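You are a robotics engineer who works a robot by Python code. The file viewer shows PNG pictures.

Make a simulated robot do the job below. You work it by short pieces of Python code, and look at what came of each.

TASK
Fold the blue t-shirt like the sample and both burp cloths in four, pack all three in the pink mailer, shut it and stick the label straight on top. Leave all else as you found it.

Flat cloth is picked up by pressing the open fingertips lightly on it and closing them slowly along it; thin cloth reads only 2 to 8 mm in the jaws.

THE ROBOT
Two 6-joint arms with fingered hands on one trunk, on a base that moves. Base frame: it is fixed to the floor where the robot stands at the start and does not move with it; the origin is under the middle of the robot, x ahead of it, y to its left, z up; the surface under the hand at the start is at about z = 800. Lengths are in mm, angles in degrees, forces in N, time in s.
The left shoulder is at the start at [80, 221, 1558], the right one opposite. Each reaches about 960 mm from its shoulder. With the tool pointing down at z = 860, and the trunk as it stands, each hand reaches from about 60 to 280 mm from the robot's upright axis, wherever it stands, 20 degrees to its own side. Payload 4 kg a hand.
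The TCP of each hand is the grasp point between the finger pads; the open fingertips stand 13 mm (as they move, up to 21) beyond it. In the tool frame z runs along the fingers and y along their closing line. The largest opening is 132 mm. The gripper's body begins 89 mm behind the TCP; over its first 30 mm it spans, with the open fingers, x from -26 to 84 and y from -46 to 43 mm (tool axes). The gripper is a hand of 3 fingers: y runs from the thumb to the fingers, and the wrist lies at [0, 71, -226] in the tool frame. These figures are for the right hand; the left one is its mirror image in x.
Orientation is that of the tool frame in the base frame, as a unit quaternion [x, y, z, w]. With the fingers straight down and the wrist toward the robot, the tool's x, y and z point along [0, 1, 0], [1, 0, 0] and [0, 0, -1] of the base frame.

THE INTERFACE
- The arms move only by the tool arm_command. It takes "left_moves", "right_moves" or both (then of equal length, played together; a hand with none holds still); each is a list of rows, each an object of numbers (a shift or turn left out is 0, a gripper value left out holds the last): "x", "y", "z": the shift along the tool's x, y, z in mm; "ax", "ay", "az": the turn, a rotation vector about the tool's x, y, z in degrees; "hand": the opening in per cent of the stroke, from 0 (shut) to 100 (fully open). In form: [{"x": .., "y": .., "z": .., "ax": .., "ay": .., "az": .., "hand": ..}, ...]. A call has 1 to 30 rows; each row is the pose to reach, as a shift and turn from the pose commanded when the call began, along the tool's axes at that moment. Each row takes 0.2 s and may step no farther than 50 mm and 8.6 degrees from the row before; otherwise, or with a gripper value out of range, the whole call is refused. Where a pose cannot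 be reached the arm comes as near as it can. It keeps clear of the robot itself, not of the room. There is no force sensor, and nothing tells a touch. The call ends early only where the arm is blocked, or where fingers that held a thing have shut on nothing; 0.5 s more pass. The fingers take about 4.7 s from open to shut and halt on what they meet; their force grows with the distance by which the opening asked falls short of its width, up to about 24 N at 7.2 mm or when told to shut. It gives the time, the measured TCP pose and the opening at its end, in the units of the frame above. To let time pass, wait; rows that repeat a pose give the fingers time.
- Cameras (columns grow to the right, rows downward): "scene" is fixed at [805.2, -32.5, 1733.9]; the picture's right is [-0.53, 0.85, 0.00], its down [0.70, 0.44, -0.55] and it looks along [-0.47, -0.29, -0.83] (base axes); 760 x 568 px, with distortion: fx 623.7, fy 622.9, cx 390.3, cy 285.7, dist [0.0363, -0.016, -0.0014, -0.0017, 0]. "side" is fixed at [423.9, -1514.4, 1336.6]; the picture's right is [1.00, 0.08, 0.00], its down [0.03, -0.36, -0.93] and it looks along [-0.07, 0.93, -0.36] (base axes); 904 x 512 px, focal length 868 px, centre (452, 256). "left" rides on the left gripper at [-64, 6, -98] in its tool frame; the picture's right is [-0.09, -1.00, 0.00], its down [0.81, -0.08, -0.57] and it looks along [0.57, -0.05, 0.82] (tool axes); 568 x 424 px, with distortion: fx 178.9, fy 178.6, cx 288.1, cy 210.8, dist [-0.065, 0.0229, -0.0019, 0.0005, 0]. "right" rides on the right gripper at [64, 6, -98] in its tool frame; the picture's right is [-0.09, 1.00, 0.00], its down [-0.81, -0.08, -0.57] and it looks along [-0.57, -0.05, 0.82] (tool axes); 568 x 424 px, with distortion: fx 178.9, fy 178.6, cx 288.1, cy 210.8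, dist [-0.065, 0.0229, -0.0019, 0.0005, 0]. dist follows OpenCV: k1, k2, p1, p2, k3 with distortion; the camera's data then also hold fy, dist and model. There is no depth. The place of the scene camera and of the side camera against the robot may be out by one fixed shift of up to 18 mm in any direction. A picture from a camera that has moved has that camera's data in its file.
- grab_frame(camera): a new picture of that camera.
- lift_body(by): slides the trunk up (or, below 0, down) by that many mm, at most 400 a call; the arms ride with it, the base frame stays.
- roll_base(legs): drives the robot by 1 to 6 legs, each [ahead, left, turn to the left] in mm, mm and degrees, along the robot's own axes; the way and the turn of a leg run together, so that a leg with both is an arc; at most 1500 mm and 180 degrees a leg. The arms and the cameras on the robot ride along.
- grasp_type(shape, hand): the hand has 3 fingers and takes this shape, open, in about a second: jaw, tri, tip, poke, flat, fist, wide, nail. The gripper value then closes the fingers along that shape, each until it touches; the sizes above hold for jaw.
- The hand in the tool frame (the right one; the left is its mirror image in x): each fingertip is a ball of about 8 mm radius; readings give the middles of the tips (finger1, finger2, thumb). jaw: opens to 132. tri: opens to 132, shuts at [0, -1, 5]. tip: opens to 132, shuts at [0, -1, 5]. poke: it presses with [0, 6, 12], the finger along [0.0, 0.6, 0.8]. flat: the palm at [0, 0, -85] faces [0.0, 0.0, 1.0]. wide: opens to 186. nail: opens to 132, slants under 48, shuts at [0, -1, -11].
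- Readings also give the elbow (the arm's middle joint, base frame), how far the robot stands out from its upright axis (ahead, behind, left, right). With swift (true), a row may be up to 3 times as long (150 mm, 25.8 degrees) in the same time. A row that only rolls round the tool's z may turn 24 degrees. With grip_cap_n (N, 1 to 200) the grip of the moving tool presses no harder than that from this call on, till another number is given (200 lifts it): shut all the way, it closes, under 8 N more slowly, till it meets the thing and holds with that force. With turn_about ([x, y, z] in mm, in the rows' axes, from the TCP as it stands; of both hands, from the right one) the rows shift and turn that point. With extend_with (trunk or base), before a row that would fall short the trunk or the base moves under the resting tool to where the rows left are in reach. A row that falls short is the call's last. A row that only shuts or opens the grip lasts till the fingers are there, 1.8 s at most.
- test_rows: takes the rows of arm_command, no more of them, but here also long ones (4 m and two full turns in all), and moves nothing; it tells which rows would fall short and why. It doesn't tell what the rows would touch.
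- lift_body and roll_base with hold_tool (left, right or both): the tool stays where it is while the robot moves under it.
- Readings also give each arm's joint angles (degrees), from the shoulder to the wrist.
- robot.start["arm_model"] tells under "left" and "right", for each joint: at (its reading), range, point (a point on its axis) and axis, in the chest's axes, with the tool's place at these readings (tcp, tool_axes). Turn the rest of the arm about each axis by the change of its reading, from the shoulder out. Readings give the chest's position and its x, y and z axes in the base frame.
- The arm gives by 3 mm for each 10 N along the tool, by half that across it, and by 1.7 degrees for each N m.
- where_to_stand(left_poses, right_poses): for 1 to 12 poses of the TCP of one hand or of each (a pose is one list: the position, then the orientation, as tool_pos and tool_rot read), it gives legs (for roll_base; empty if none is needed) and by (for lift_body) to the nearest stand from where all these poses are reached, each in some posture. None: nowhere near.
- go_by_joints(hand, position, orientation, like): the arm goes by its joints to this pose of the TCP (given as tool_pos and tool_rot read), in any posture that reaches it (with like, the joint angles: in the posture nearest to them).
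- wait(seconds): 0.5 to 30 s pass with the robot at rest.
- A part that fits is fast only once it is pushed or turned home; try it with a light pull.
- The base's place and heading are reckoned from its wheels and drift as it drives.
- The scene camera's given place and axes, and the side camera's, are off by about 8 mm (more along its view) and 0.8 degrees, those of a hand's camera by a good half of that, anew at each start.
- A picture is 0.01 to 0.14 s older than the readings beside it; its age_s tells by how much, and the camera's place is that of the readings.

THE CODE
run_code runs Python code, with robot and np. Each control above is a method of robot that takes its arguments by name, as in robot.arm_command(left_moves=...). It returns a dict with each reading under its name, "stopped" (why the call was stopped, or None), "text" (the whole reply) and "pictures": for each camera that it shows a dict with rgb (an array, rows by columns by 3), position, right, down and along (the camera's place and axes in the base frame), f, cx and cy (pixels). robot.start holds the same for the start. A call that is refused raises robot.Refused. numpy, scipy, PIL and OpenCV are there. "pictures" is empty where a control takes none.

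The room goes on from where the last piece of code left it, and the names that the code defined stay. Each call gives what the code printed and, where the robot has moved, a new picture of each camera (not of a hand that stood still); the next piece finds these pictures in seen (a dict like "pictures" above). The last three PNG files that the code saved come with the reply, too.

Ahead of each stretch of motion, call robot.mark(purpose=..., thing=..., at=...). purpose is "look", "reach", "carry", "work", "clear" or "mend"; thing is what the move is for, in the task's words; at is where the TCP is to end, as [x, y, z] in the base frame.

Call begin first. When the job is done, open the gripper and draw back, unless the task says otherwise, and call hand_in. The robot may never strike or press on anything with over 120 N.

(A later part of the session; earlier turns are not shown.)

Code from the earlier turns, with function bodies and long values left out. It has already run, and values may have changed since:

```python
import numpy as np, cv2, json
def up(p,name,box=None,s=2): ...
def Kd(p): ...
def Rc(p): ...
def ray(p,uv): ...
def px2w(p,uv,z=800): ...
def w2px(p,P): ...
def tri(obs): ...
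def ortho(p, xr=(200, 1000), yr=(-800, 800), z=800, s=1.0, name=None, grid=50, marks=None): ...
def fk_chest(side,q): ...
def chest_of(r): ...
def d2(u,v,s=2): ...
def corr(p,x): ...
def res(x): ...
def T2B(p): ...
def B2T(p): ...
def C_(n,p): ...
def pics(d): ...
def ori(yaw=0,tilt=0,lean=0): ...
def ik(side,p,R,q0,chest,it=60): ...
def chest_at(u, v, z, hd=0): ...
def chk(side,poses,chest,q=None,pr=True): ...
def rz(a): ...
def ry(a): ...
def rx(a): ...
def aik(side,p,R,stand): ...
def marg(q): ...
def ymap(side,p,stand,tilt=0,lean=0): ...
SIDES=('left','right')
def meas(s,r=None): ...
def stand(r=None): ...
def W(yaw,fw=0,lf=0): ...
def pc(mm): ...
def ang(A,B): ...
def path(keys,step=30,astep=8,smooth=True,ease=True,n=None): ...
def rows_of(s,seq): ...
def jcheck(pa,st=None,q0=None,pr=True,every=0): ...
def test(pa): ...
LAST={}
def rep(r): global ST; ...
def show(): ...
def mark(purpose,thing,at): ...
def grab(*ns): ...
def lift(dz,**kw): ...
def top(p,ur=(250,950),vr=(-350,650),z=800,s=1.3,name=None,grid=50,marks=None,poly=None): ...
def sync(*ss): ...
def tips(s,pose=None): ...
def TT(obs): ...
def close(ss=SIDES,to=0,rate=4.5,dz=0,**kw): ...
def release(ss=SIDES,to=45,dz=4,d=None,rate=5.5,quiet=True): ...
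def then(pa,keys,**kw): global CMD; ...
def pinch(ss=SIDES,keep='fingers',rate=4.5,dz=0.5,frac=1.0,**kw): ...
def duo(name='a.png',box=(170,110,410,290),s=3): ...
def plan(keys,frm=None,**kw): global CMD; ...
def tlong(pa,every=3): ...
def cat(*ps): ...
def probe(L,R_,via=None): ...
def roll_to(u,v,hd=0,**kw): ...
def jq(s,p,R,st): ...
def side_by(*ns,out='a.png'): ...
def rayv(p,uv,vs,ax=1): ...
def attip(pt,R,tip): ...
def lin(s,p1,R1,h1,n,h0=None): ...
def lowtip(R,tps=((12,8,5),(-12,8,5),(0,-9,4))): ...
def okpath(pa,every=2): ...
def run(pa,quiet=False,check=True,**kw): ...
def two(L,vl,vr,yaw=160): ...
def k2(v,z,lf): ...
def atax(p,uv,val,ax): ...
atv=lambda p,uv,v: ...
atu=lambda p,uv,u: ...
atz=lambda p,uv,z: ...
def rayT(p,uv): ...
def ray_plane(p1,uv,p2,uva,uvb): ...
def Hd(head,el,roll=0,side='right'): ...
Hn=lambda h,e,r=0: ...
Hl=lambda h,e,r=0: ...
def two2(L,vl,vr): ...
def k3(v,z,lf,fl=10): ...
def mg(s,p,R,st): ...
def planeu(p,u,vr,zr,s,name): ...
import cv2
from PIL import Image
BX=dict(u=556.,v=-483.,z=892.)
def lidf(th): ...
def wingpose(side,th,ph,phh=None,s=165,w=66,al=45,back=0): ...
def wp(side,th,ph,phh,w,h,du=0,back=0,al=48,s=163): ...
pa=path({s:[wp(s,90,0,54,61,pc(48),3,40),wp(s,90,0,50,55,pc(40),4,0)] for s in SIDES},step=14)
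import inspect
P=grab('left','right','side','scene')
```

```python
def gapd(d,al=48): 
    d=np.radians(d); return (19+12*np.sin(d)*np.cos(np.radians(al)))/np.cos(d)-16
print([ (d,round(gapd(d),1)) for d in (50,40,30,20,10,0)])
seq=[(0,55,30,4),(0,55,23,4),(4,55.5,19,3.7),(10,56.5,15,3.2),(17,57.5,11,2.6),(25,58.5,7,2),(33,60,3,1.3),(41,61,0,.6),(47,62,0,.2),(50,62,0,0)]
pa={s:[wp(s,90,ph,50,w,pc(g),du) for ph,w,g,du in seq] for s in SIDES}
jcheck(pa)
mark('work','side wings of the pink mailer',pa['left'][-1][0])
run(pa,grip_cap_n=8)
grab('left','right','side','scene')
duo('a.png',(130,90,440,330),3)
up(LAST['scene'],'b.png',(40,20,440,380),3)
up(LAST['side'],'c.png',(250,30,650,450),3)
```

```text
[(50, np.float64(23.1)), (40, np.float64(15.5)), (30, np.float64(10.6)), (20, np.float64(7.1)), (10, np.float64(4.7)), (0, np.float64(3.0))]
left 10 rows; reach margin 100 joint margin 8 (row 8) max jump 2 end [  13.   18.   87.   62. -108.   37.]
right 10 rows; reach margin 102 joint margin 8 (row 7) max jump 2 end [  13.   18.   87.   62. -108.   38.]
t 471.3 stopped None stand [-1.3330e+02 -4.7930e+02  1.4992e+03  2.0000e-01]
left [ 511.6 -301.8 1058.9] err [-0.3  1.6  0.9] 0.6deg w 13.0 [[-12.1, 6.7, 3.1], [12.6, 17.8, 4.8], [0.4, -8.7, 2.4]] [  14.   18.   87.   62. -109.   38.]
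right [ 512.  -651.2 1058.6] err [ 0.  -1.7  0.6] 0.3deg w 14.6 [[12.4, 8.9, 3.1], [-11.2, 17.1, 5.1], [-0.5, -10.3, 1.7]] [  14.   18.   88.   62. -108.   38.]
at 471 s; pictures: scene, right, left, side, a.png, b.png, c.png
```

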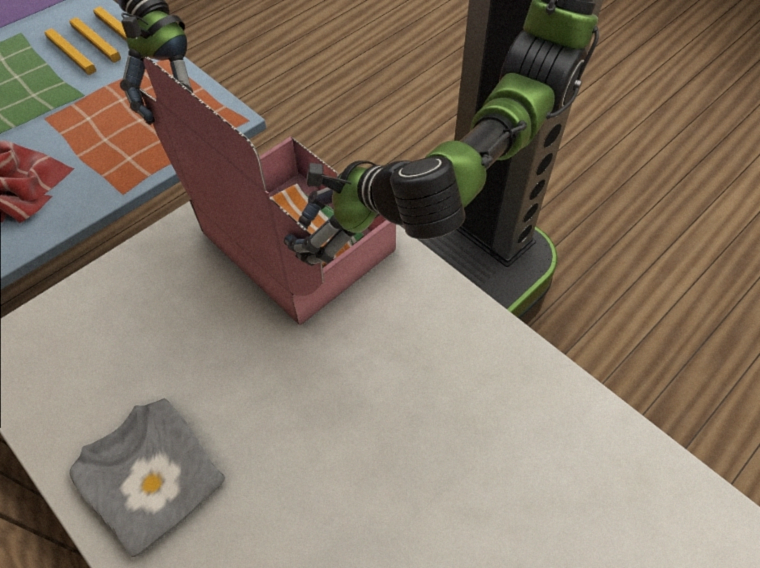

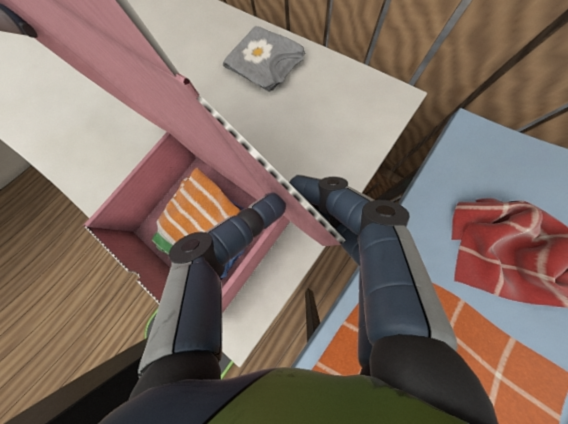

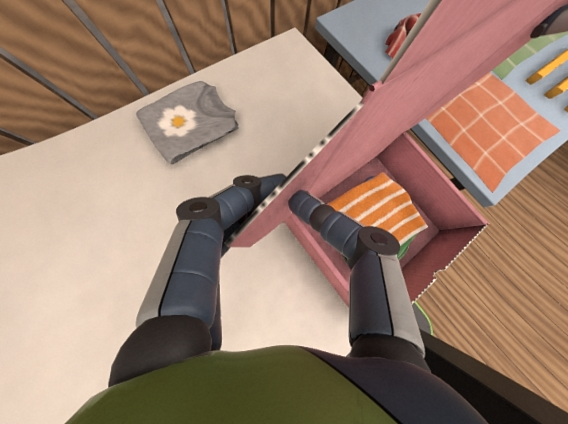

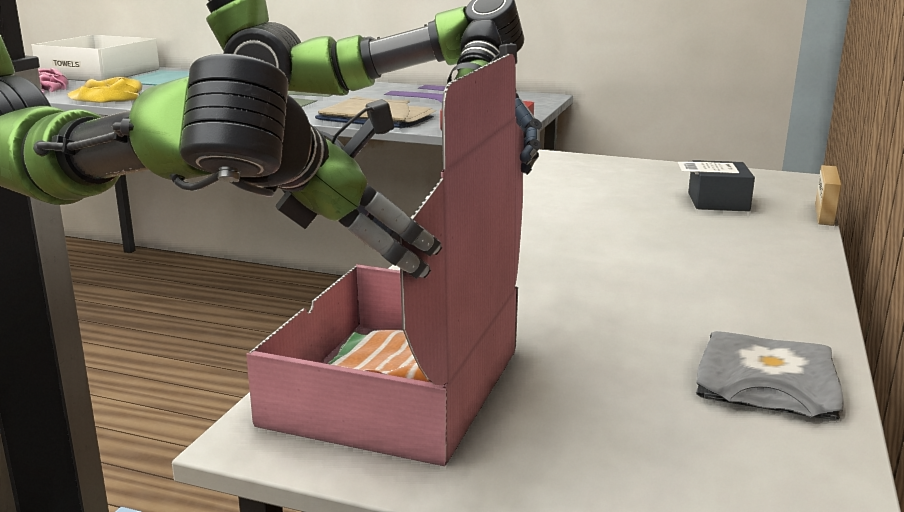

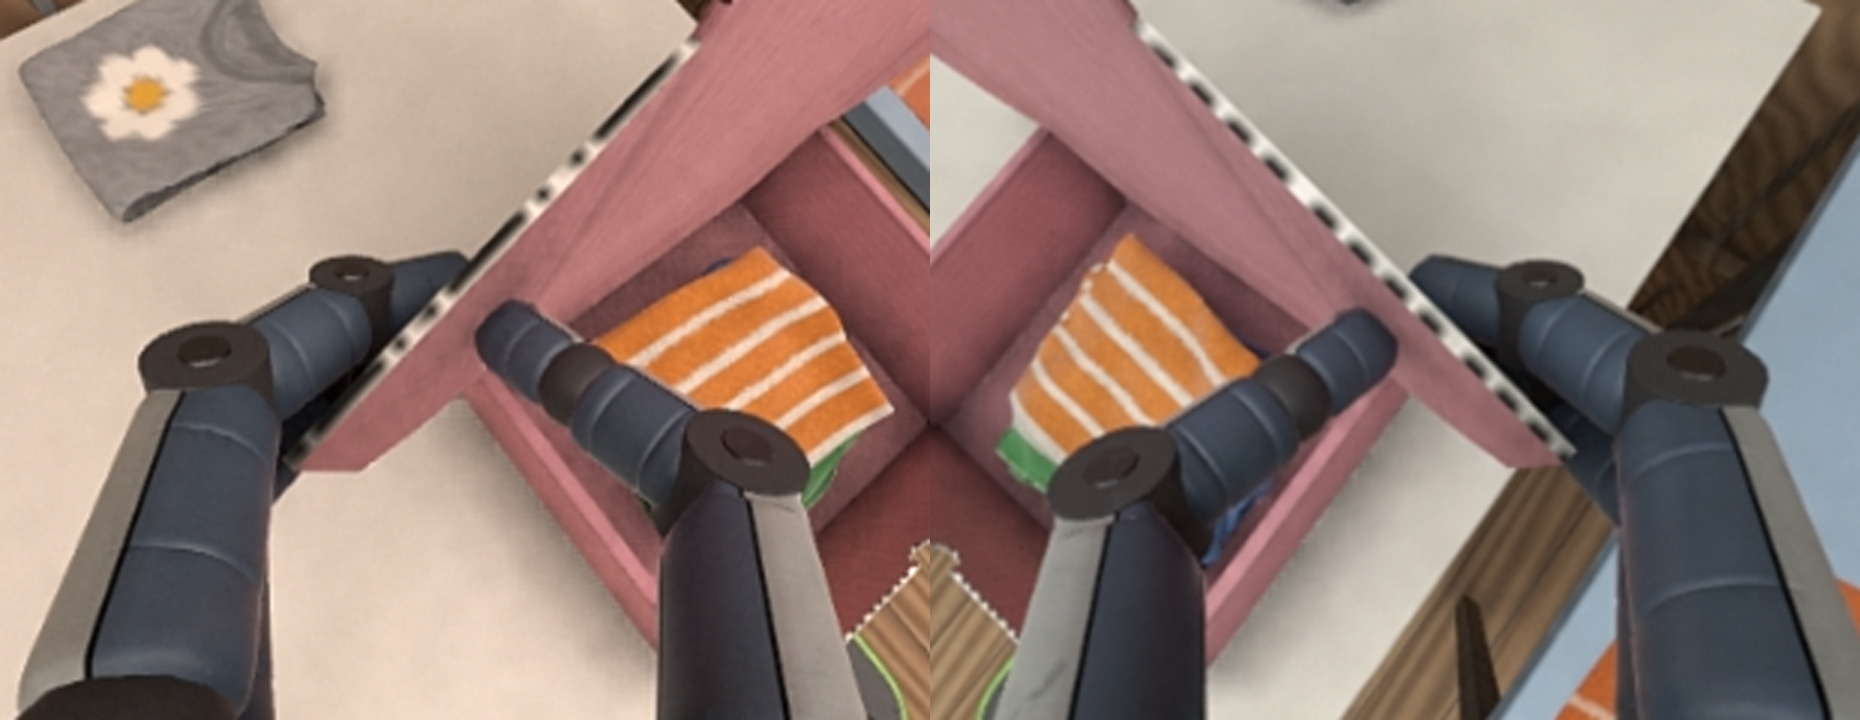

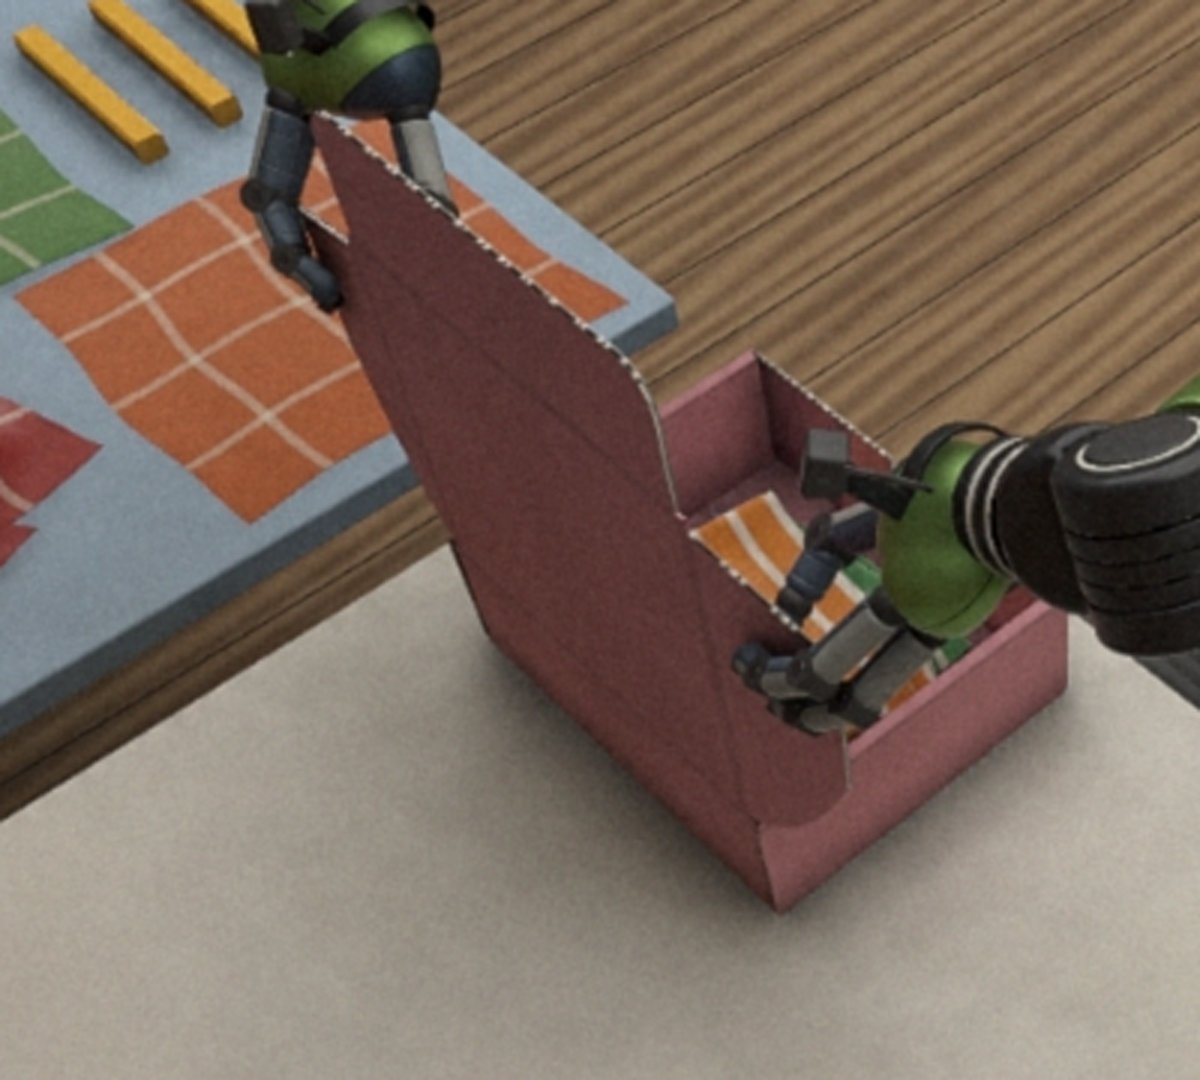

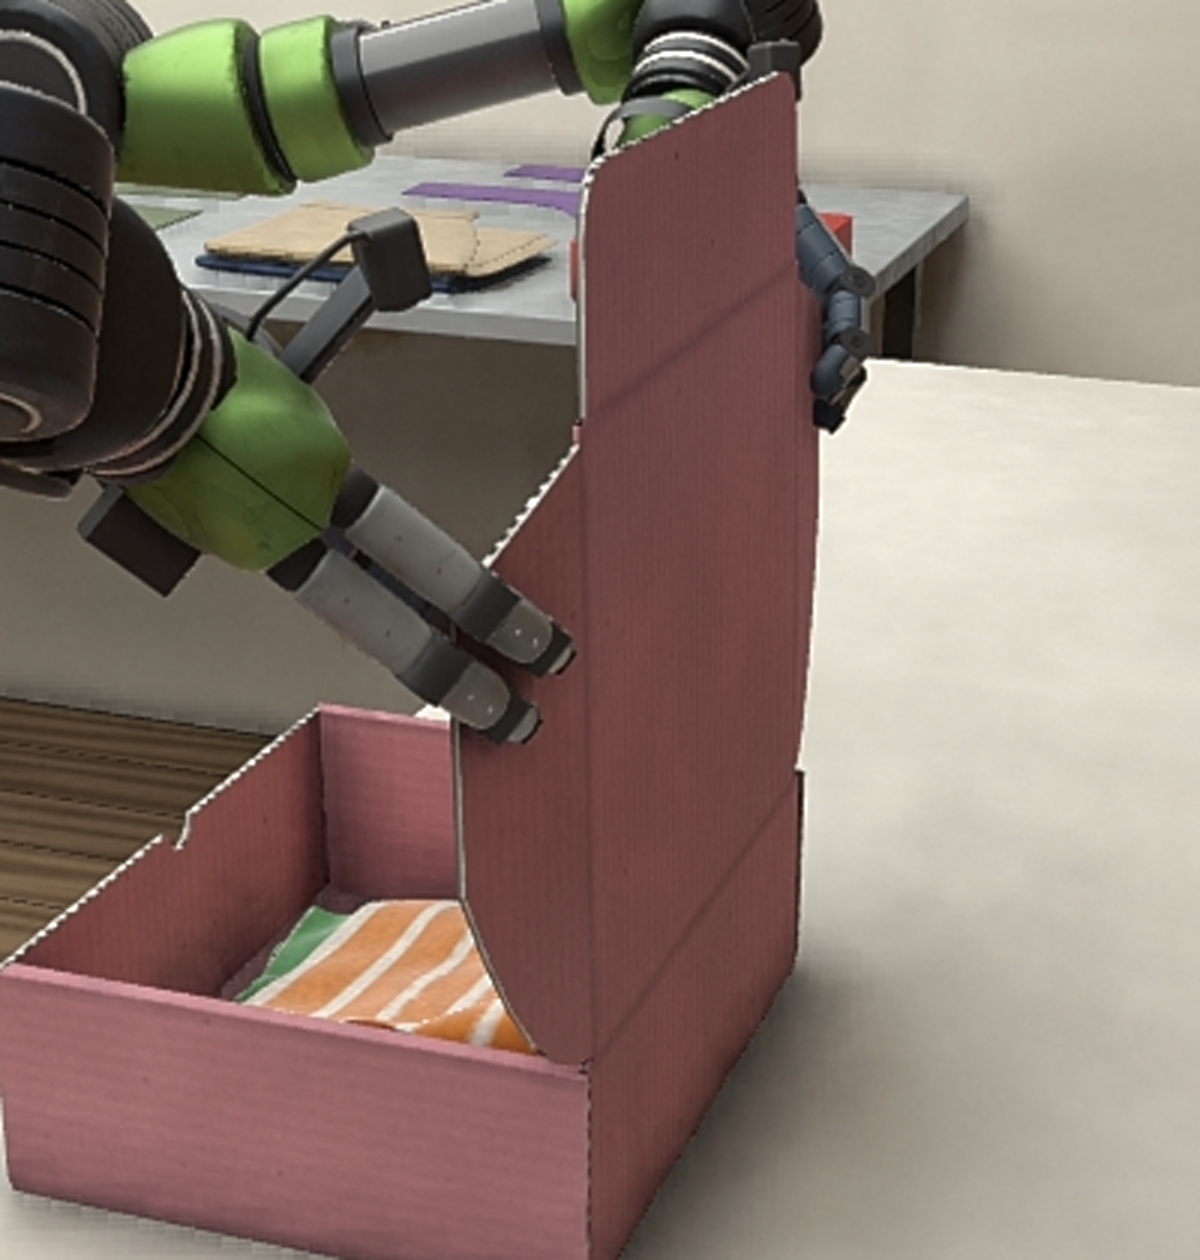

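```python
show()
def boxlines(B,th,pl,pr,fl=0,yaw=0):
    sh,nh=lidf(th); V=np.array([0,1.,0]); L=[]
    O=np.zeros(3)
    def add(*p): L.append(np.array(p,float))
    # body
    for z in (0,-92):
        add([1.5,145,z],[-234.5,145,z],[-234.5,-145,z],[1.5,-145,z],[1.5,145,z])
    for u in (1.5,-234.5):
        for v in (145,-145): add([u,v,0],[u,v,-92])
    add(130*V,130*V+225*sh,-130*V+225*sh,-130*V)
    for sg,ph in ((1,pl),(-1,pr)):
        wd=sg*V*np.cos(np.radians(ph))+nh*np.sin(np.radians(ph)); h=sg*130*V
        add(h+221*sh,h+191*sh+83*wd,h+103*sh+83*wd)
    fd=sh*np.cos(np.radians(fl))+nh*np.sin(np.radians(fl))
    add(225*sh+127*V,225*sh+127*V+82*fd,225*sh-127*V+82*fd,225*sh-127*V)
    return [l@rz(yaw).T+np.array([B['u'],B['v'],B['z']]) for l in L]
def overlay(n,Ls,name,box=None,s=3,off=(0,0,0),col=(0,255,255)):
    p=LAST[n]; im=p['rgb']; box=box or (0,0,im.shape[1],im.shape[0])
    im=cv2.resize(np.ascontiguousarray(im[box[1]:box[3],box[0]:box[2]]),None,fx=s,fy=s,interpolation=cv2.INTER_CUBIC)
    for l in Ls:
        for a,b in zip(l[:-1],l[1:]):
            X=np.array([T2B(a+(b-a)*t+np.array(off)) for t in np.linspace(0,1,14)])
            d=(X-p['position'])@np.array(p['along']); ok=d>0.35*np.linalg.norm(X-p['position'],axis=1)
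            if ok.sum()<2: continue
            uv=np.array(w2px(p,X[ok])).reshape(-1,2)
            q=((uv-np.array(box[:2])+.5)*s-.5).round().astype(np.int32)
            cv2.polylines(im,[q],False,col,1,cv2.LINE_AA)
    Image.fromarray(im).save(name)
FO=(-5.5,-6.5,0)
B1=dict(u=524,v=-476.5,z=892)
Ls=boxlines(B1,87,12,12)
overlay('side',Ls,'a.png',(220,30,620,490),3,FO)
overlay('scene',Ls,'b.png',(100,30,420,340),3,FO)
overlay('left',Ls,'l.png',(180,40,520,340),3); overlay('right',Ls,'r.png',(50,40,390,340),3); side_by('l.png','r.png',out='c.png')
```

```text
t 471.3 stopped None stand [-1.3330e+02 -4.7930e+02  1.4992e+03  2.0000e-01]
left [ 511.6 -301.8 1058.9] err [-0.3  1.6  0.9] 0.6deg w 13.0 [[-12.1, 6.7, 3.1], [12.6, 17.8, 4.8], [0.4, -8.7, 2.4]] [  14.   18.   87.   62. -109.   38.]
right [ 512.  -651.2 1058.6] err [ 0.  -1.7  0.6] 0.3deg w 14.6 [[12.4, 8.9, 3.1], [-11.2, 17.1, 5.1], [-0.5, -10.3, 1.7]] [  14.   18.   88.   62. -108.   38.]
at 471 s; pictures: a.png, b.png
```

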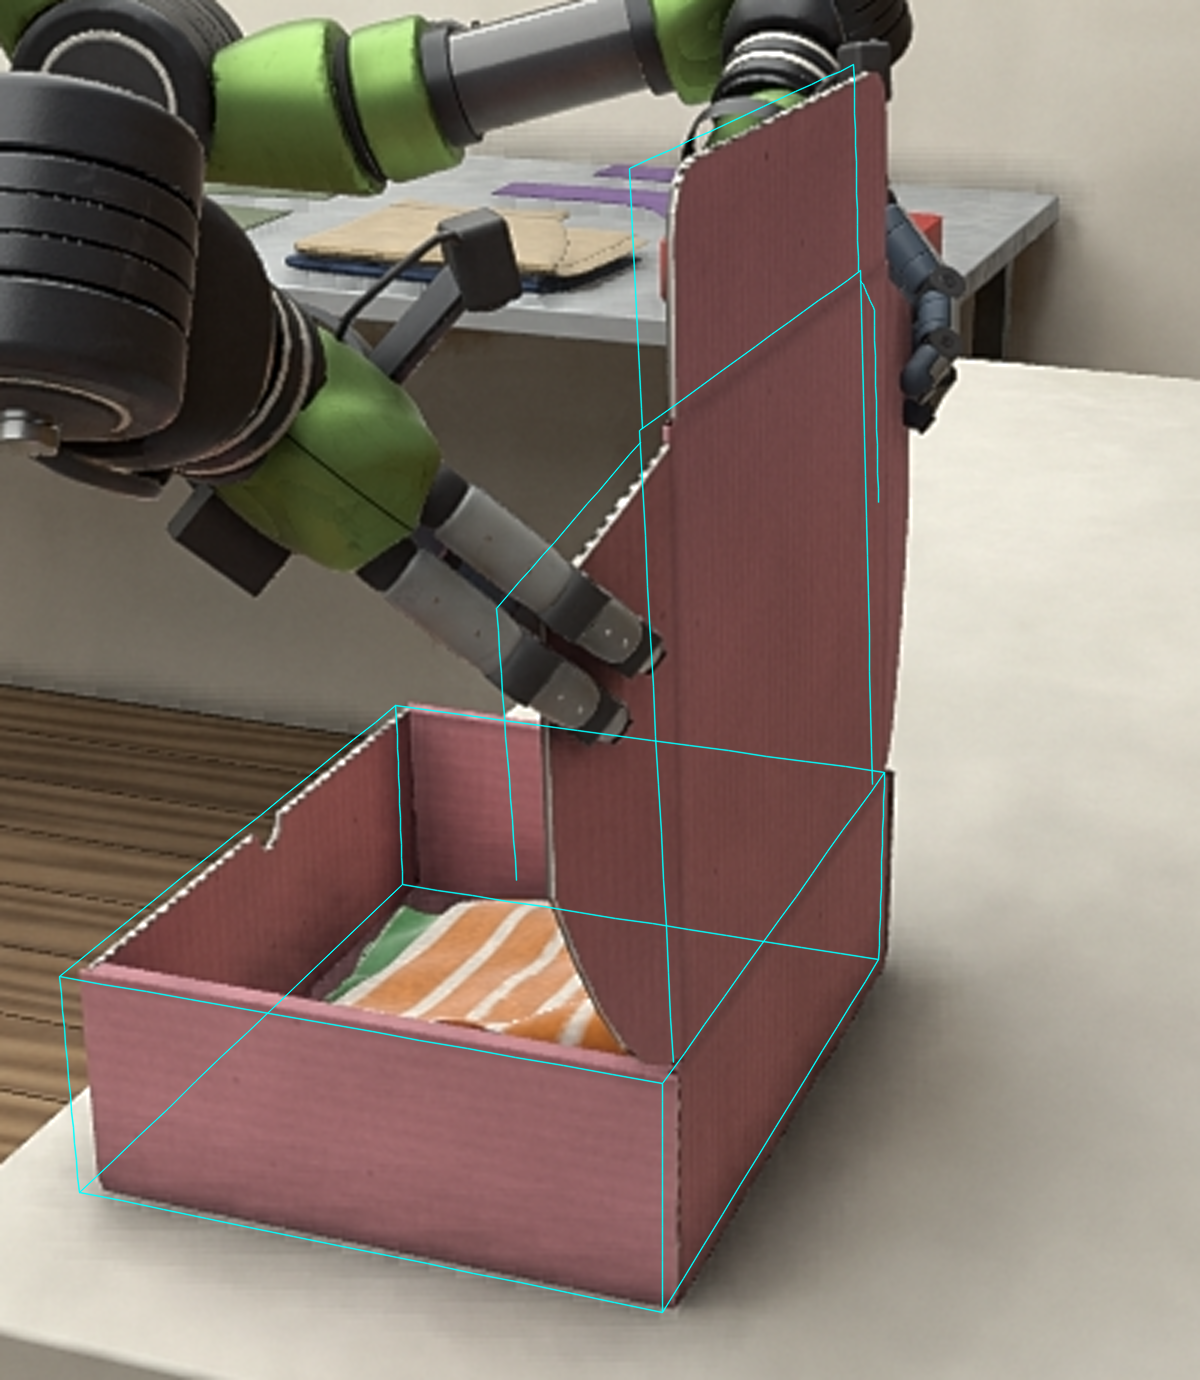

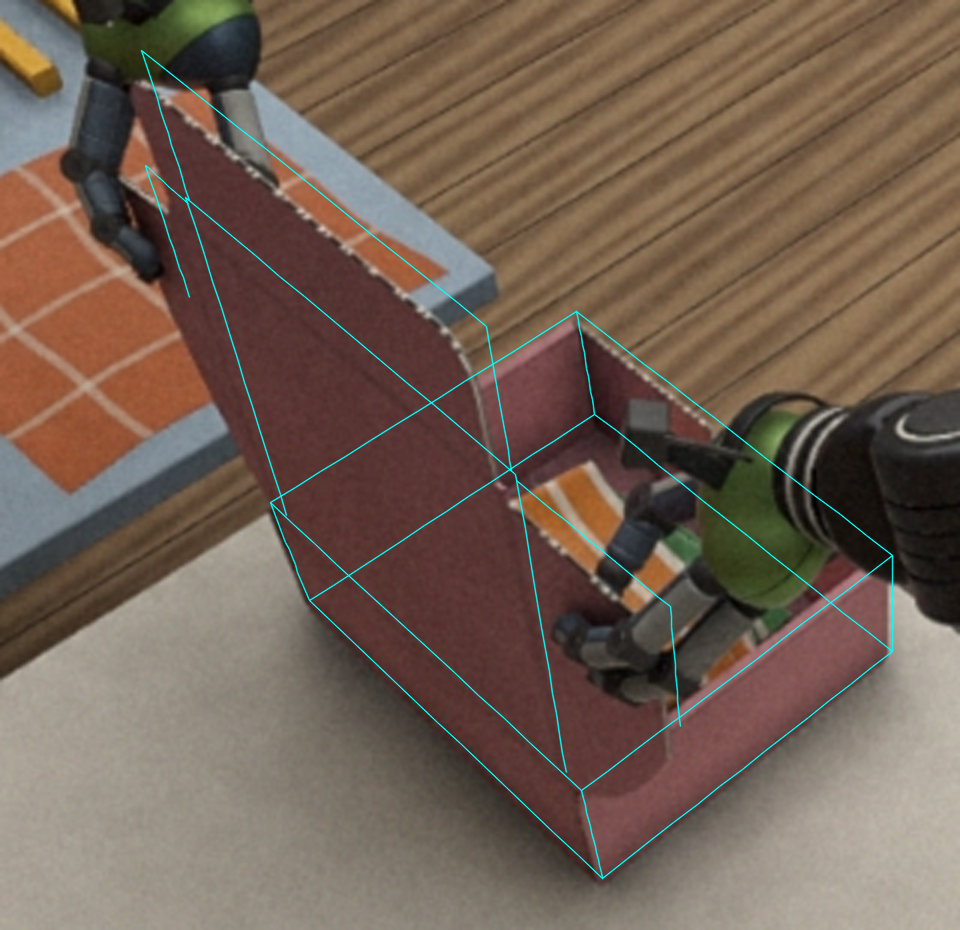

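```python
B1=dict(u=525,v=-476.5,z=892)
Ls=boxlines(B1,90,10,10)
overlay('side',Ls,'a.png',(220,30,620,490),3,FO)
overlay('left',Ls,'b.png',(180,40,520,340),4); overlay('right',Ls,'c.png',(50,40,390,340),4)
```

```text
at 471 s; pictures: a.png, b.png, c.png
```

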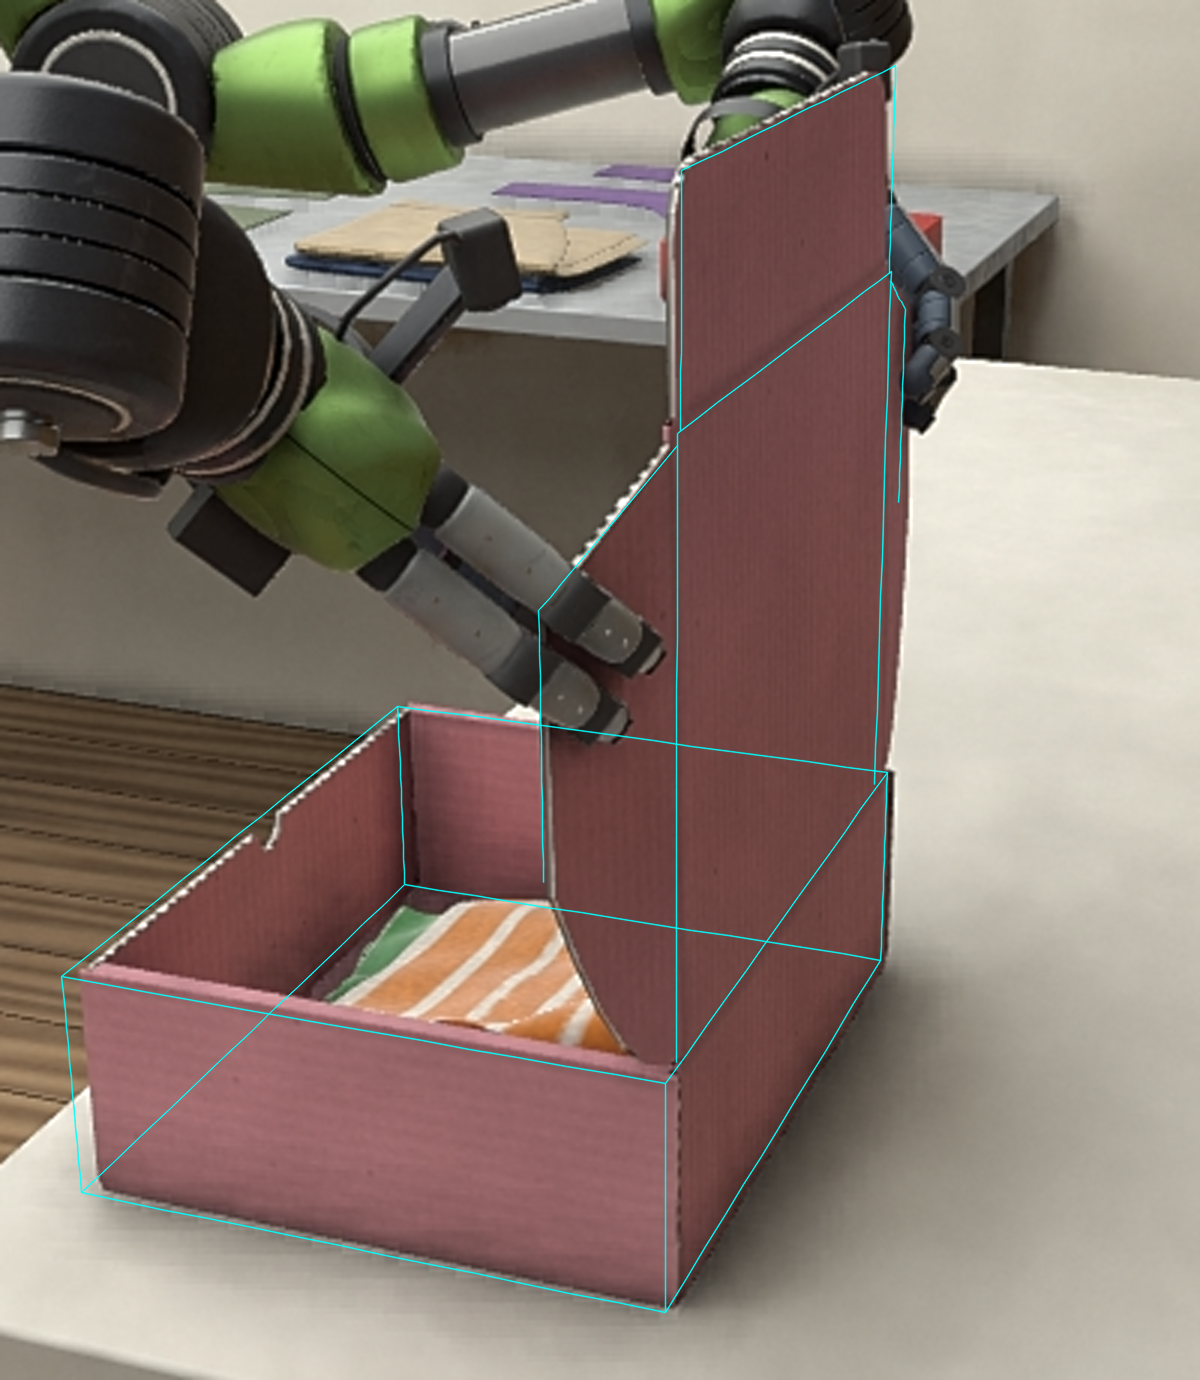

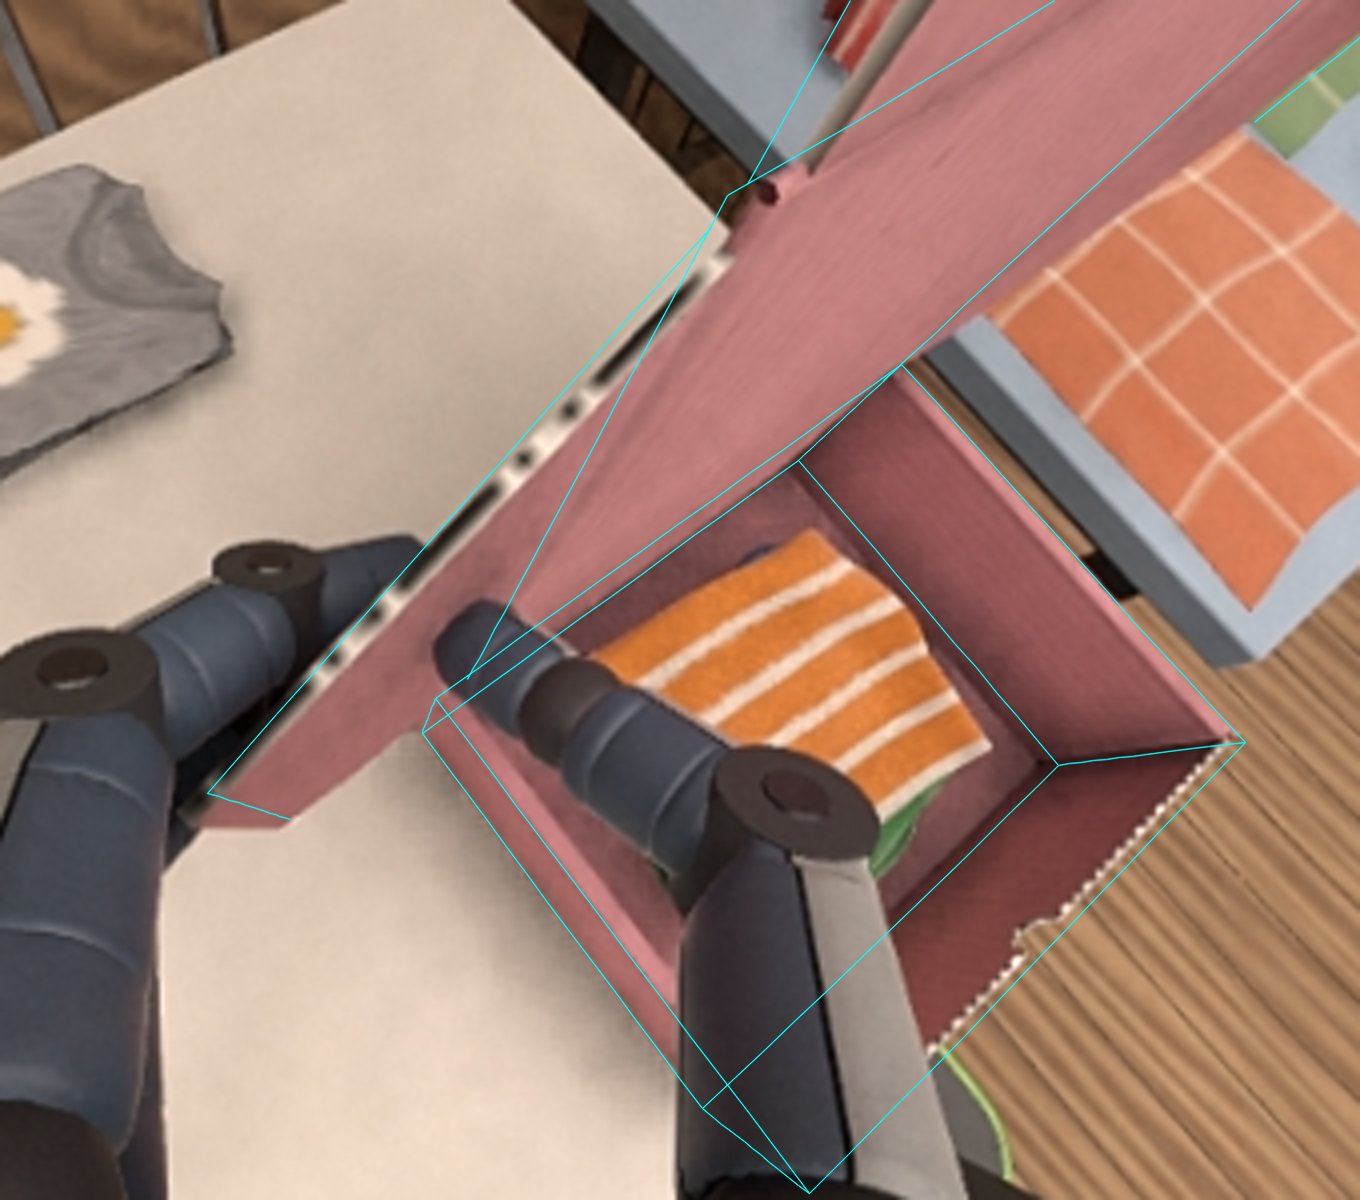

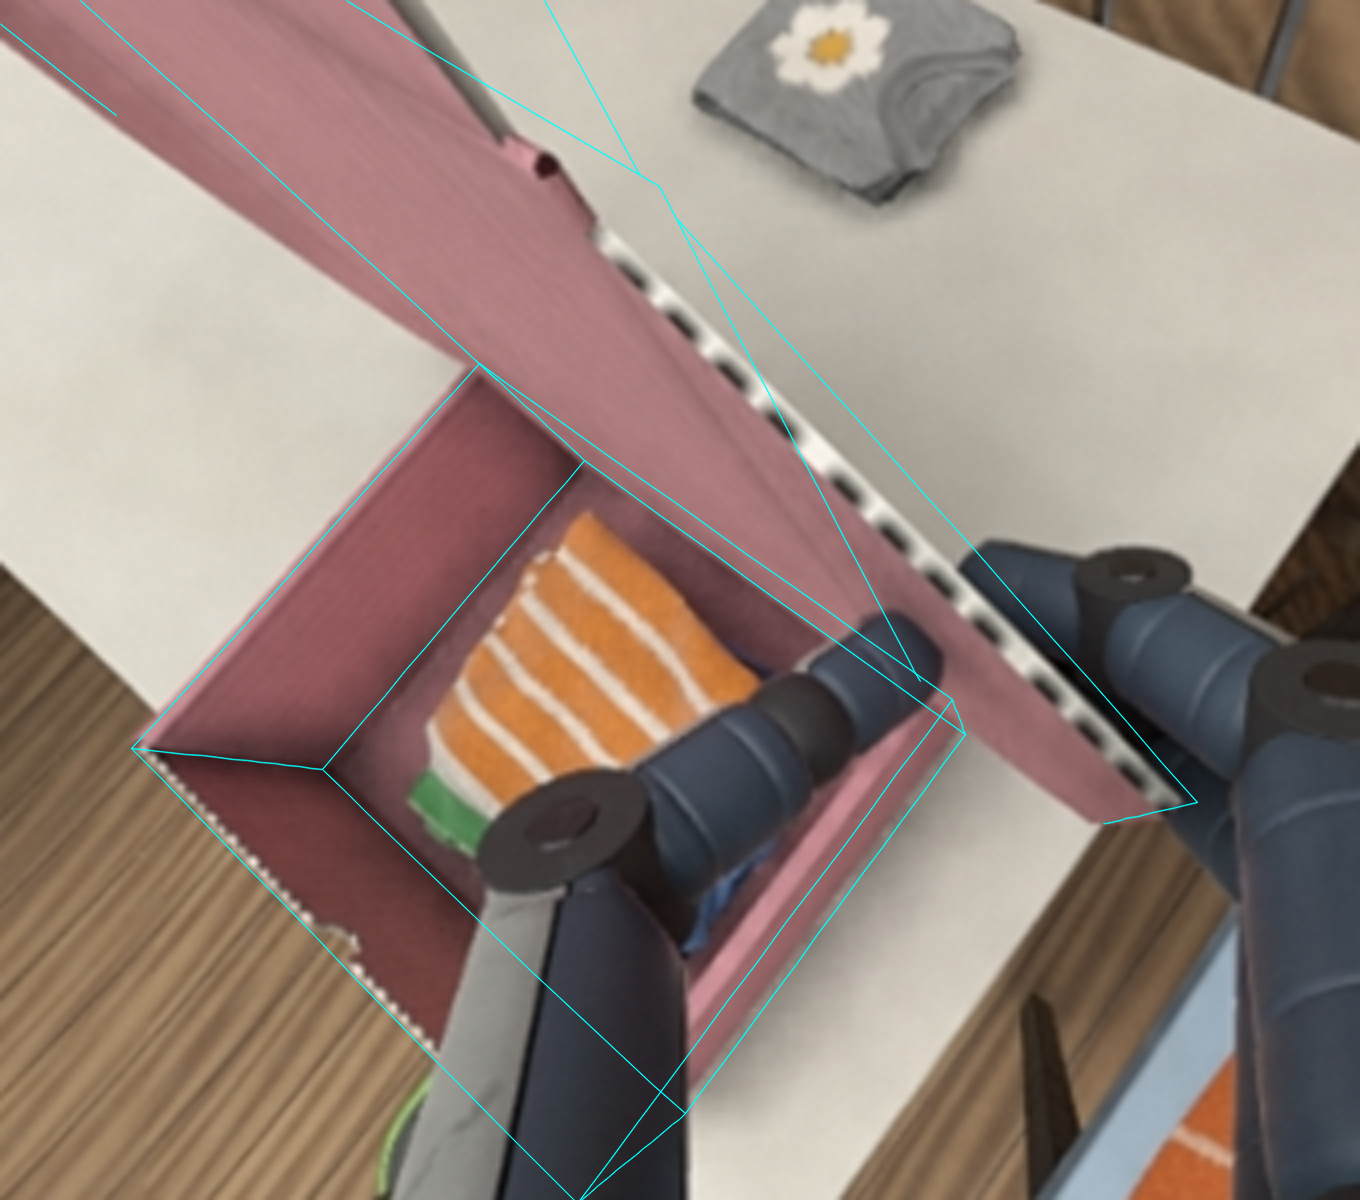

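```python
def toolpt(s,uv,x):
    o,d=rayT(LAST[s],uv); p,R=meas(s); o=R.T@(o-p); d=R.T@d; return (o+d*(x-o[0])/d[0]).round(1)
for uv,x in (((247,181.7),-21),((197.5,207.5),-23),((378.7,238.7),-11)): print(toolpt('left',uv,x))
for uv,x in (((50+1135/4,40+572/4),21),((50+1335/4,40+680/4),23),((50+562/4,40+820/4),11)): print(toolpt('right',uv,x))
# earlier picture, 40 mm opening (crop 130,90 x3)
for uv,x in (((130+257/3,90+268/3),-21),((130+118/3,90+358/3),-23),((130+815/3,90+465/3),-11)): print('40:',toolpt('left',uv,x))
for al in (48,55,62):
  for phh in (50,70,90,105,120,135):
    BX['u']=524
    p,R=wingpose('left',90,30,phh,s=163,w=35,al=al)
    print(al,phh,jq('left',p,R,stand()))
```

```text
[-21.   23.5 -10.5]
[-23.   37.6 -40.9]
[-11.  -43.8 -38.3]
[ 21.   24.  -11.6]
[ 23.   37.  -41.5]
[ 11.  -46.2 -40.8]
40: [-21.   40.5 -10.8]
40: [-23.   47.6 -43.6]
40: [-11.  -53.9 -41.7]
48 50 (array([  13.,   17.,   89.,   62., -108.,   38.]), 155)
48 70 (array([  9.,   8., 101.,  57., -90.,  53.]), 204)
48 90 (array([  2.,   2., 108.,  45., -70.,  70.]), 236)
48 105 (array([ -5.,   1., 110.,  29., -58.,  88.]), 245)
48 120 (array([-12.,   2., 108.,   7., -52., 113.]), 240)
48 135 (array([-18.,   5., 104., -16., -52., 138.]), 220)
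55 50 (array([  14.,   15.,   88.,   66., -105.,   32.]), 152)
55 70 (array([ 10.,   5., 100.,  61., -85.,  45.]), 203)
55 90 (array([  2.,  -1., 108.,  48., -63.,  62.]), 236)
55 105 (array([ -6.,  -3., 109.,  30., -49.,  82.]), 244)
55 120 (array([-14.,  -1., 108.,   2., -43., 112.]), 236)
55 135 (array([-21.,   4., 103., -25., -47., 141.]), 213)
62 50 (array([  16.,   13.,   86.,   70., -102.,   25.]), 146)
62 70 (array([ 11.,   3.,  99.,  66., -81.,  36.]), 198)
62 90 (array([  2.,  -4., 107.,  53., -56.,  52.]), 231)
62 105 (array([ -7.,  -5., 108.,  32., -40.,  75.]), 238)
62 120 (array([-16.,  -3., 106.,  -3., -34., 112.]), 228)
62 135 (array([-23.,   2., 100., -35., -41., 146.]), 202)
at 471 s; pictures: none, as the robot has not moved
```

```python
def fingers(side,g):
    yt=8+g/2; I=lambda a: np.interp(yt,[7,28,74],a)
    F=[[yt,4.5],[I([23.5,40.5,75]),I([-11,-11,-15])],[I([37.5,47.6,66]),I([-41,-43.6,-49])],[27,-100]]
    T=[[-yt-1,4.3],[-I([25,42,76]),I([-11,-11,-15])],[-I([44,54,70]),I([-40,-42,-47])],[-33,-100]]
    rad=[8,8.8,10.5,11]; out={}
    for nm,x,C in (('f1',12,F),('f2',-12,F),('th',0,T)):
        P=[];Rr=[]
        for i in range(3):
            for t in np.linspace(0,1,9):
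                P.append([x,*(np.array(C[i])*(1-t)+np.array(C[i+1])*t)]); Rr.append(rad[i]*(1-t)+rad[i+1]*t)
        out[nm]=(np.array(P),np.array(Rr))
    return out
from matplotlib.path import Path as MP
```

```text
Traceback (most recent call last):
  File "code160", line 13, in <module>
    from matplotlib.path import Path as MP
ModuleNotFoundError: No module named 'matplotlib'
at 471 s; pictures: none, as the robot has not moved
```

```python
def polyd(Q,poly):
    poly=np.array(poly,np.float32)
    return np.array([max(0,-cv2.pointPolygonTest(poly,(float(a),float(b)),True)) for a,b in Q])
WPOLY=[(2,0),(221,0),(191,83),(103,83),(60,72),(25,48),(6,20)]
def clear(side,p,R,g,th,ph,B=None):
    B=B or BX; sg=1 if side=='left' else -1; sh,nh=lidf(th); vh=np.array([0,sg,0.]); H=np.array([B['u'],B['v']+sg*130,B['z']])
    wd=vh*np.cos(np.radians(ph))+nh*np.sin(np.radians(ph)); o=-nh*np.cos(np.radians(ph))+vh*np.sin(np.radians(ph)); out={}
    for nm,(P,Rr) in fingers(side,g).items():
        X=P@R.T+p-H; d=np.hypot(polyd(np.c_[X@sh,X@wd],WPOLY),X@o)-Rr-1.5; i=d.argmin()
        dp=np.hypot(polyd(np.c_[X@sh,X@vh],[(0,0),(307,0),(307,-260),(0,-260)]),X@nh)-Rr-1.5
        out[nm]=(d[i],i,X[i]@sh,X[i]@wd,X[0]@o,dp.min(),X[0]@wd)
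    return out
def handat(side,th,phh,aT,bT,g,s=163,al=48,B=None):
    B=B or BX; sg=1 if side=='left' else -1; sh,nh=lidf(th); vh=np.array([0,sg,0.])
    _,R=wingpose(side,th,0,phh,al=al)
    T=np.array([B['u'],B['v']+sg*130,B['z']])+s*sh+aT*vh+bT*nh
    return T-R@np.array([0,-(9+g/2),4.3]),R
BX['u']=523
c=clear('left',*meas('left'),14,90,9)
for k,v in c.items(): print(k,np.round(v,1))
print([ (t-[523,-346.5,892]).round(1) for t in tips('left')])
from scipy.optimize import brentq
for ph,phh,aT,bT in ((9,55,22,13.2),(9,62,14,12),(9,70,6,10.6),(9,76,0,9.5),(20,84,0,9.5),(35,96,0,9.5),(50,106,0,9.5),(60,112,0,9.5),(70,115,-4,9.5),(80,115,-8,9.5),(90,115,-10,9.5)):
    f_=lambda g: min(clear('left',*handat('left',90,phh,aT,bT,g),g,90,ph)[k][0] for k in('f1','f2'))
    gs=np.arange(130,-1,-2); g=next((x for x in gs if f_(x)<0),None)
    if g is None: print(ph,phh,'none'); continue
    c=clear('left',*handat('left',90,phh,aT,bT,g),g,90,ph)
    print(ph,phh,'g',g,{k:np.round(v,0).tolist() for k,v in c.items()})
```

```text
f1 [ -5.5   0.  154.9  59.1   4.   49.8  59.1]
f2 [  3.8  14.  195.9  81.2  14.6  39.7  47. ]
th [  4.8   0.  164.1  33.  -14.3  26.5  33. ]
[array([  0.9,  43.1, 173.8]), array([ -3.6,  61.3, 154.2]), array([-15.8,  37. , 165.1])]
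9 55 g 24 {'f1': [-0.0, 13.0, 175.0, 89.0, 13.0, 51.0, 59.0], 'f2': [8.0, 15.0, 198.0, 83.0, 25.0, 44.0, 48.0], 'th': [0.0, 0.0, 163.0, 24.0, -10.0, 16.0, 24.0]}
9 62 g 36 {'f1': [-1.0, 13.0, 175.0, 90.0, 16.0, 55.0, 63.0], 'f2': [7.0, 15.0, 198.0, 86.0, 29.0, 51.0, 53.0], 'th': [0.0, 0.0, 163.0, 16.0, -10.0, 9.0, 16.0]}
9 70 g 50 {'f1': [-1.0, 11.0, 170.0, 90.0, 16.0, 62.0, 70.0], 'f2': [4.0, 15.0, 199.0, 90.0, 30.0, 60.0, 62.0], 'th': [0.0, 0.0, 163.0, 8.0, -10.0, 3.0, 8.0]}
9 76 g 62 {'f1': [-0.0, 6.0, 162.0, 88.0, 14.0, 69.0, 77.0], 'f2': [2.0, 14.0, 197.0, 93.0, 29.0, 67.0, 71.0], 'th': [-0.0, 0.0, 163.0, 1.0, -9.0, -0.0, 1.0]}
20 84 g 58 {'f1': [-0.0, 11.0, 170.0, 92.0, 17.0, 67.0, 74.0], 'f2': [4.0, 14.0, 196.0, 91.0, 31.0, 65.0, 67.0], 'th': [-1.0, 0.0, 163.0, 3.0, -9.0, -0.0, 3.0]}
35 96 g 52 {'f1': [-0.0, 12.0, 173.0, 91.0, 19.0, 63.0, 70.0], 'f2': [5.0, 15.0, 199.0, 89.0, 33.0, 61.0, 62.0], 'th': [-2.0, 0.0, 163.0, 5.0, -8.0, -0.0, 5.0]}
50 106 g 44 {'f1': [-0.0, 14.0, 178.0, 91.0, 21.0, 56.0, 62.0], 'f2': [9.0, 16.0, 201.0, 86.0, 35.0, 54.0, 53.0], 'th': [-3.0, 0.0, 163.0, 7.0, -6.0, -0.0, 7.0]}
60 112 g 36 {'f1': [-1.0, 16.0, 183.0, 90.0, 22.0, 49.0, 55.0], 'f2': [10.0, 19.0, 209.0, 84.0, 34.0, 47.0, 45.0], 'th': [-5.0, 0.0, 163.0, 8.0, -5.0, -0.0, 8.0]}
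70 115 g 34 {'f1': [-1.0, 20.0, 195.0, 93.0, 23.0, 45.0, 49.0], 'f2': [13.0, 19.0, 208.0, 80.0, 35.0, 42.0, 38.0], 'th': [-2.0, 0.0, 163.0, 8.0, -7.0, -0.0, 8.0]}
80 115 g 26 {'f1': [-0.0, 20.0, 195.0, 87.0, 21.0, 35.0, 39.0], 'f2': [14.0, 20.0, 213.0, 74.0, 30.0, 30.0, 26.0], 'th': [0.0, 0.0, 163.0, 8.0, -10.0, -0.0, 8.0]}
90 115 g 8 {'f1': [-0.0, 21.0, 199.0, 83.0, 9.0, 19.0, 27.0], 'f2': [7.0, 0.0, 172.0, 13.0, 16.0, 11.0, 13.0], 'th': [0.0, 0.0, 163.0, 9.0, -10.0, -0.0, 9.0]}
at 471 s; pictures: none, as the robot has not moved
```

```python
BX['u']=522
def gfit(ph,phh,aT,bT,extra=0):
    f_=lambda g: min(clear('left',*handat('left',90,phh,aT,bT,g),g,90,ph)[k][0] for k in('f1','f2'))
    return next(x for x in np.arange(100,-1,-1.) if f_(x)<extra)
SQ=[]
for phh,aT,off in ((51,34,2),(53,29,3),(56,23,3),(59,17,3),(62,11,2.5),(66,6,1.5),(71,2,0.3)):
    ph=11; bT=aT*np.tan(np.radians(ph))+9.7+off; SQ.append((ph,phh,aT,bT,gfit(ph,phh,aT,bT,0.5)))
for ph in (15,22,29,36,43,50,57,62):
    aT=-9.5*np.tan(np.radians(ph/2)); SQ.append((ph,ph+61,aT,9.5,gfit(ph,ph+61,aT,9.5,0)))
pa={s:[(*handat(s,90,phh,aT,bT,g),pc(g)) for ph,phh,aT,bT,g in SQ] for s in SIDES}
for q,r in zip(SQ,pa['left']):
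    c=clear('left',r[0],r[1],q[4],90,q[0]); print(np.round(q,1),r[0].round(0),'f1',np.round(c['f1'],0),'th',np.round(c['th'],0)[[0,5]])
jcheck(pa); print(okpath(pa))
```

```text
[11.  51.  34.  18.3 17. ] [ 512. -297. 1058.] f1 [ -0.   0. 154.  65.   9.  56.  65.] th [ 2. 29.]
[11.  53.  29.  18.3 20. ] [ 513. -300. 1058.] f1 [  0.   0. 154.  63.  10.  54.  63.] th [ 3. 25.]
[11.  56.  23.  17.2 25. ] [ 514. -304. 1058.] f1 [ -0.  12. 172.  88.  12.  53.  61.] th [ 3. 19.]
[11. 59. 17. 16. 32.] [ 516. -306. 1058.] f1 [  0.  13. 175.  90.  14.  54.  61.] th [ 3. 14.]
[11.  62.  11.  14.3 39. ] [ 518. -309. 1058.] f1 [ -0.  13. 175.  89.  17.  55.  62.] th [2. 9.]
[11.  66.   6.  12.4 47. ] [ 520. -310. 1058.] f1 [  0.  13. 175.  91.  19.  58.  65.] th [1. 4.]
[11.  71.   2.  10.4 55. ] [ 520. -309. 1058.] f1 [  0.  12. 173.  91.  19.  63.  70.] th [0. 1.]
[15.  76.  -1.3  9.5 58. ] [ 519. -310. 1058.] f1 [ -0.  12. 173.  91.  20.  64.  71.] th [-0. -0.]
[22.  83.  -1.8  9.5 57. ] [ 514. -311. 1058.] f1 [ -0.  12. 173.  91.  19.  64.  70.] th [-0. -0.]
[29.  90.  -2.5  9.5 56. ] [ 509. -312. 1058.] f1 [ -1.  12. 173.  91.  19.  63.  70.] th [ 0. -0.]
[36.  97.  -3.1  9.5 56. ] [ 505. -313. 1058.] f1 [ -0.  12. 173.  92.  19.  64.  71.] th [-0. -0.]
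[ 43.  104.   -3.7   9.5  55. ] [ 501. -316. 1058.] f1 [ -1.  12. 173.  92.  19.  63.  71.] th [-0. -0.]
[ 50.  111.   -4.4   9.5  54. ] [ 497. -318. 1058.] f1 [ -1.  12. 173.  92.  18.  63.  70.] th [-0. -0.]
[ 57.  118.   -5.2   9.5  54. ] [ 493. -321. 1058.] f1 [ -0.  12. 173.  92.  18.  64.  71.] th [ 0. -0.]
[ 62.  123.   -5.7   9.5  53. ] [ 490. -324. 1058.] f1 [ -0.  12. 173.  92.  18.  63.  71.] th [-0. -0.]
left 15 rows; reach margin 147 joint margin 8 (row 0) max jump 12 end [-15.   1. 110.   0. -51. 120.]
right 15 rows; reach margin 150 joint margin 9 (row 0) max jump 12 end [-16.   1. 110.  -0. -51. 120.]
True
at 471 s; pictures: scene, side
```

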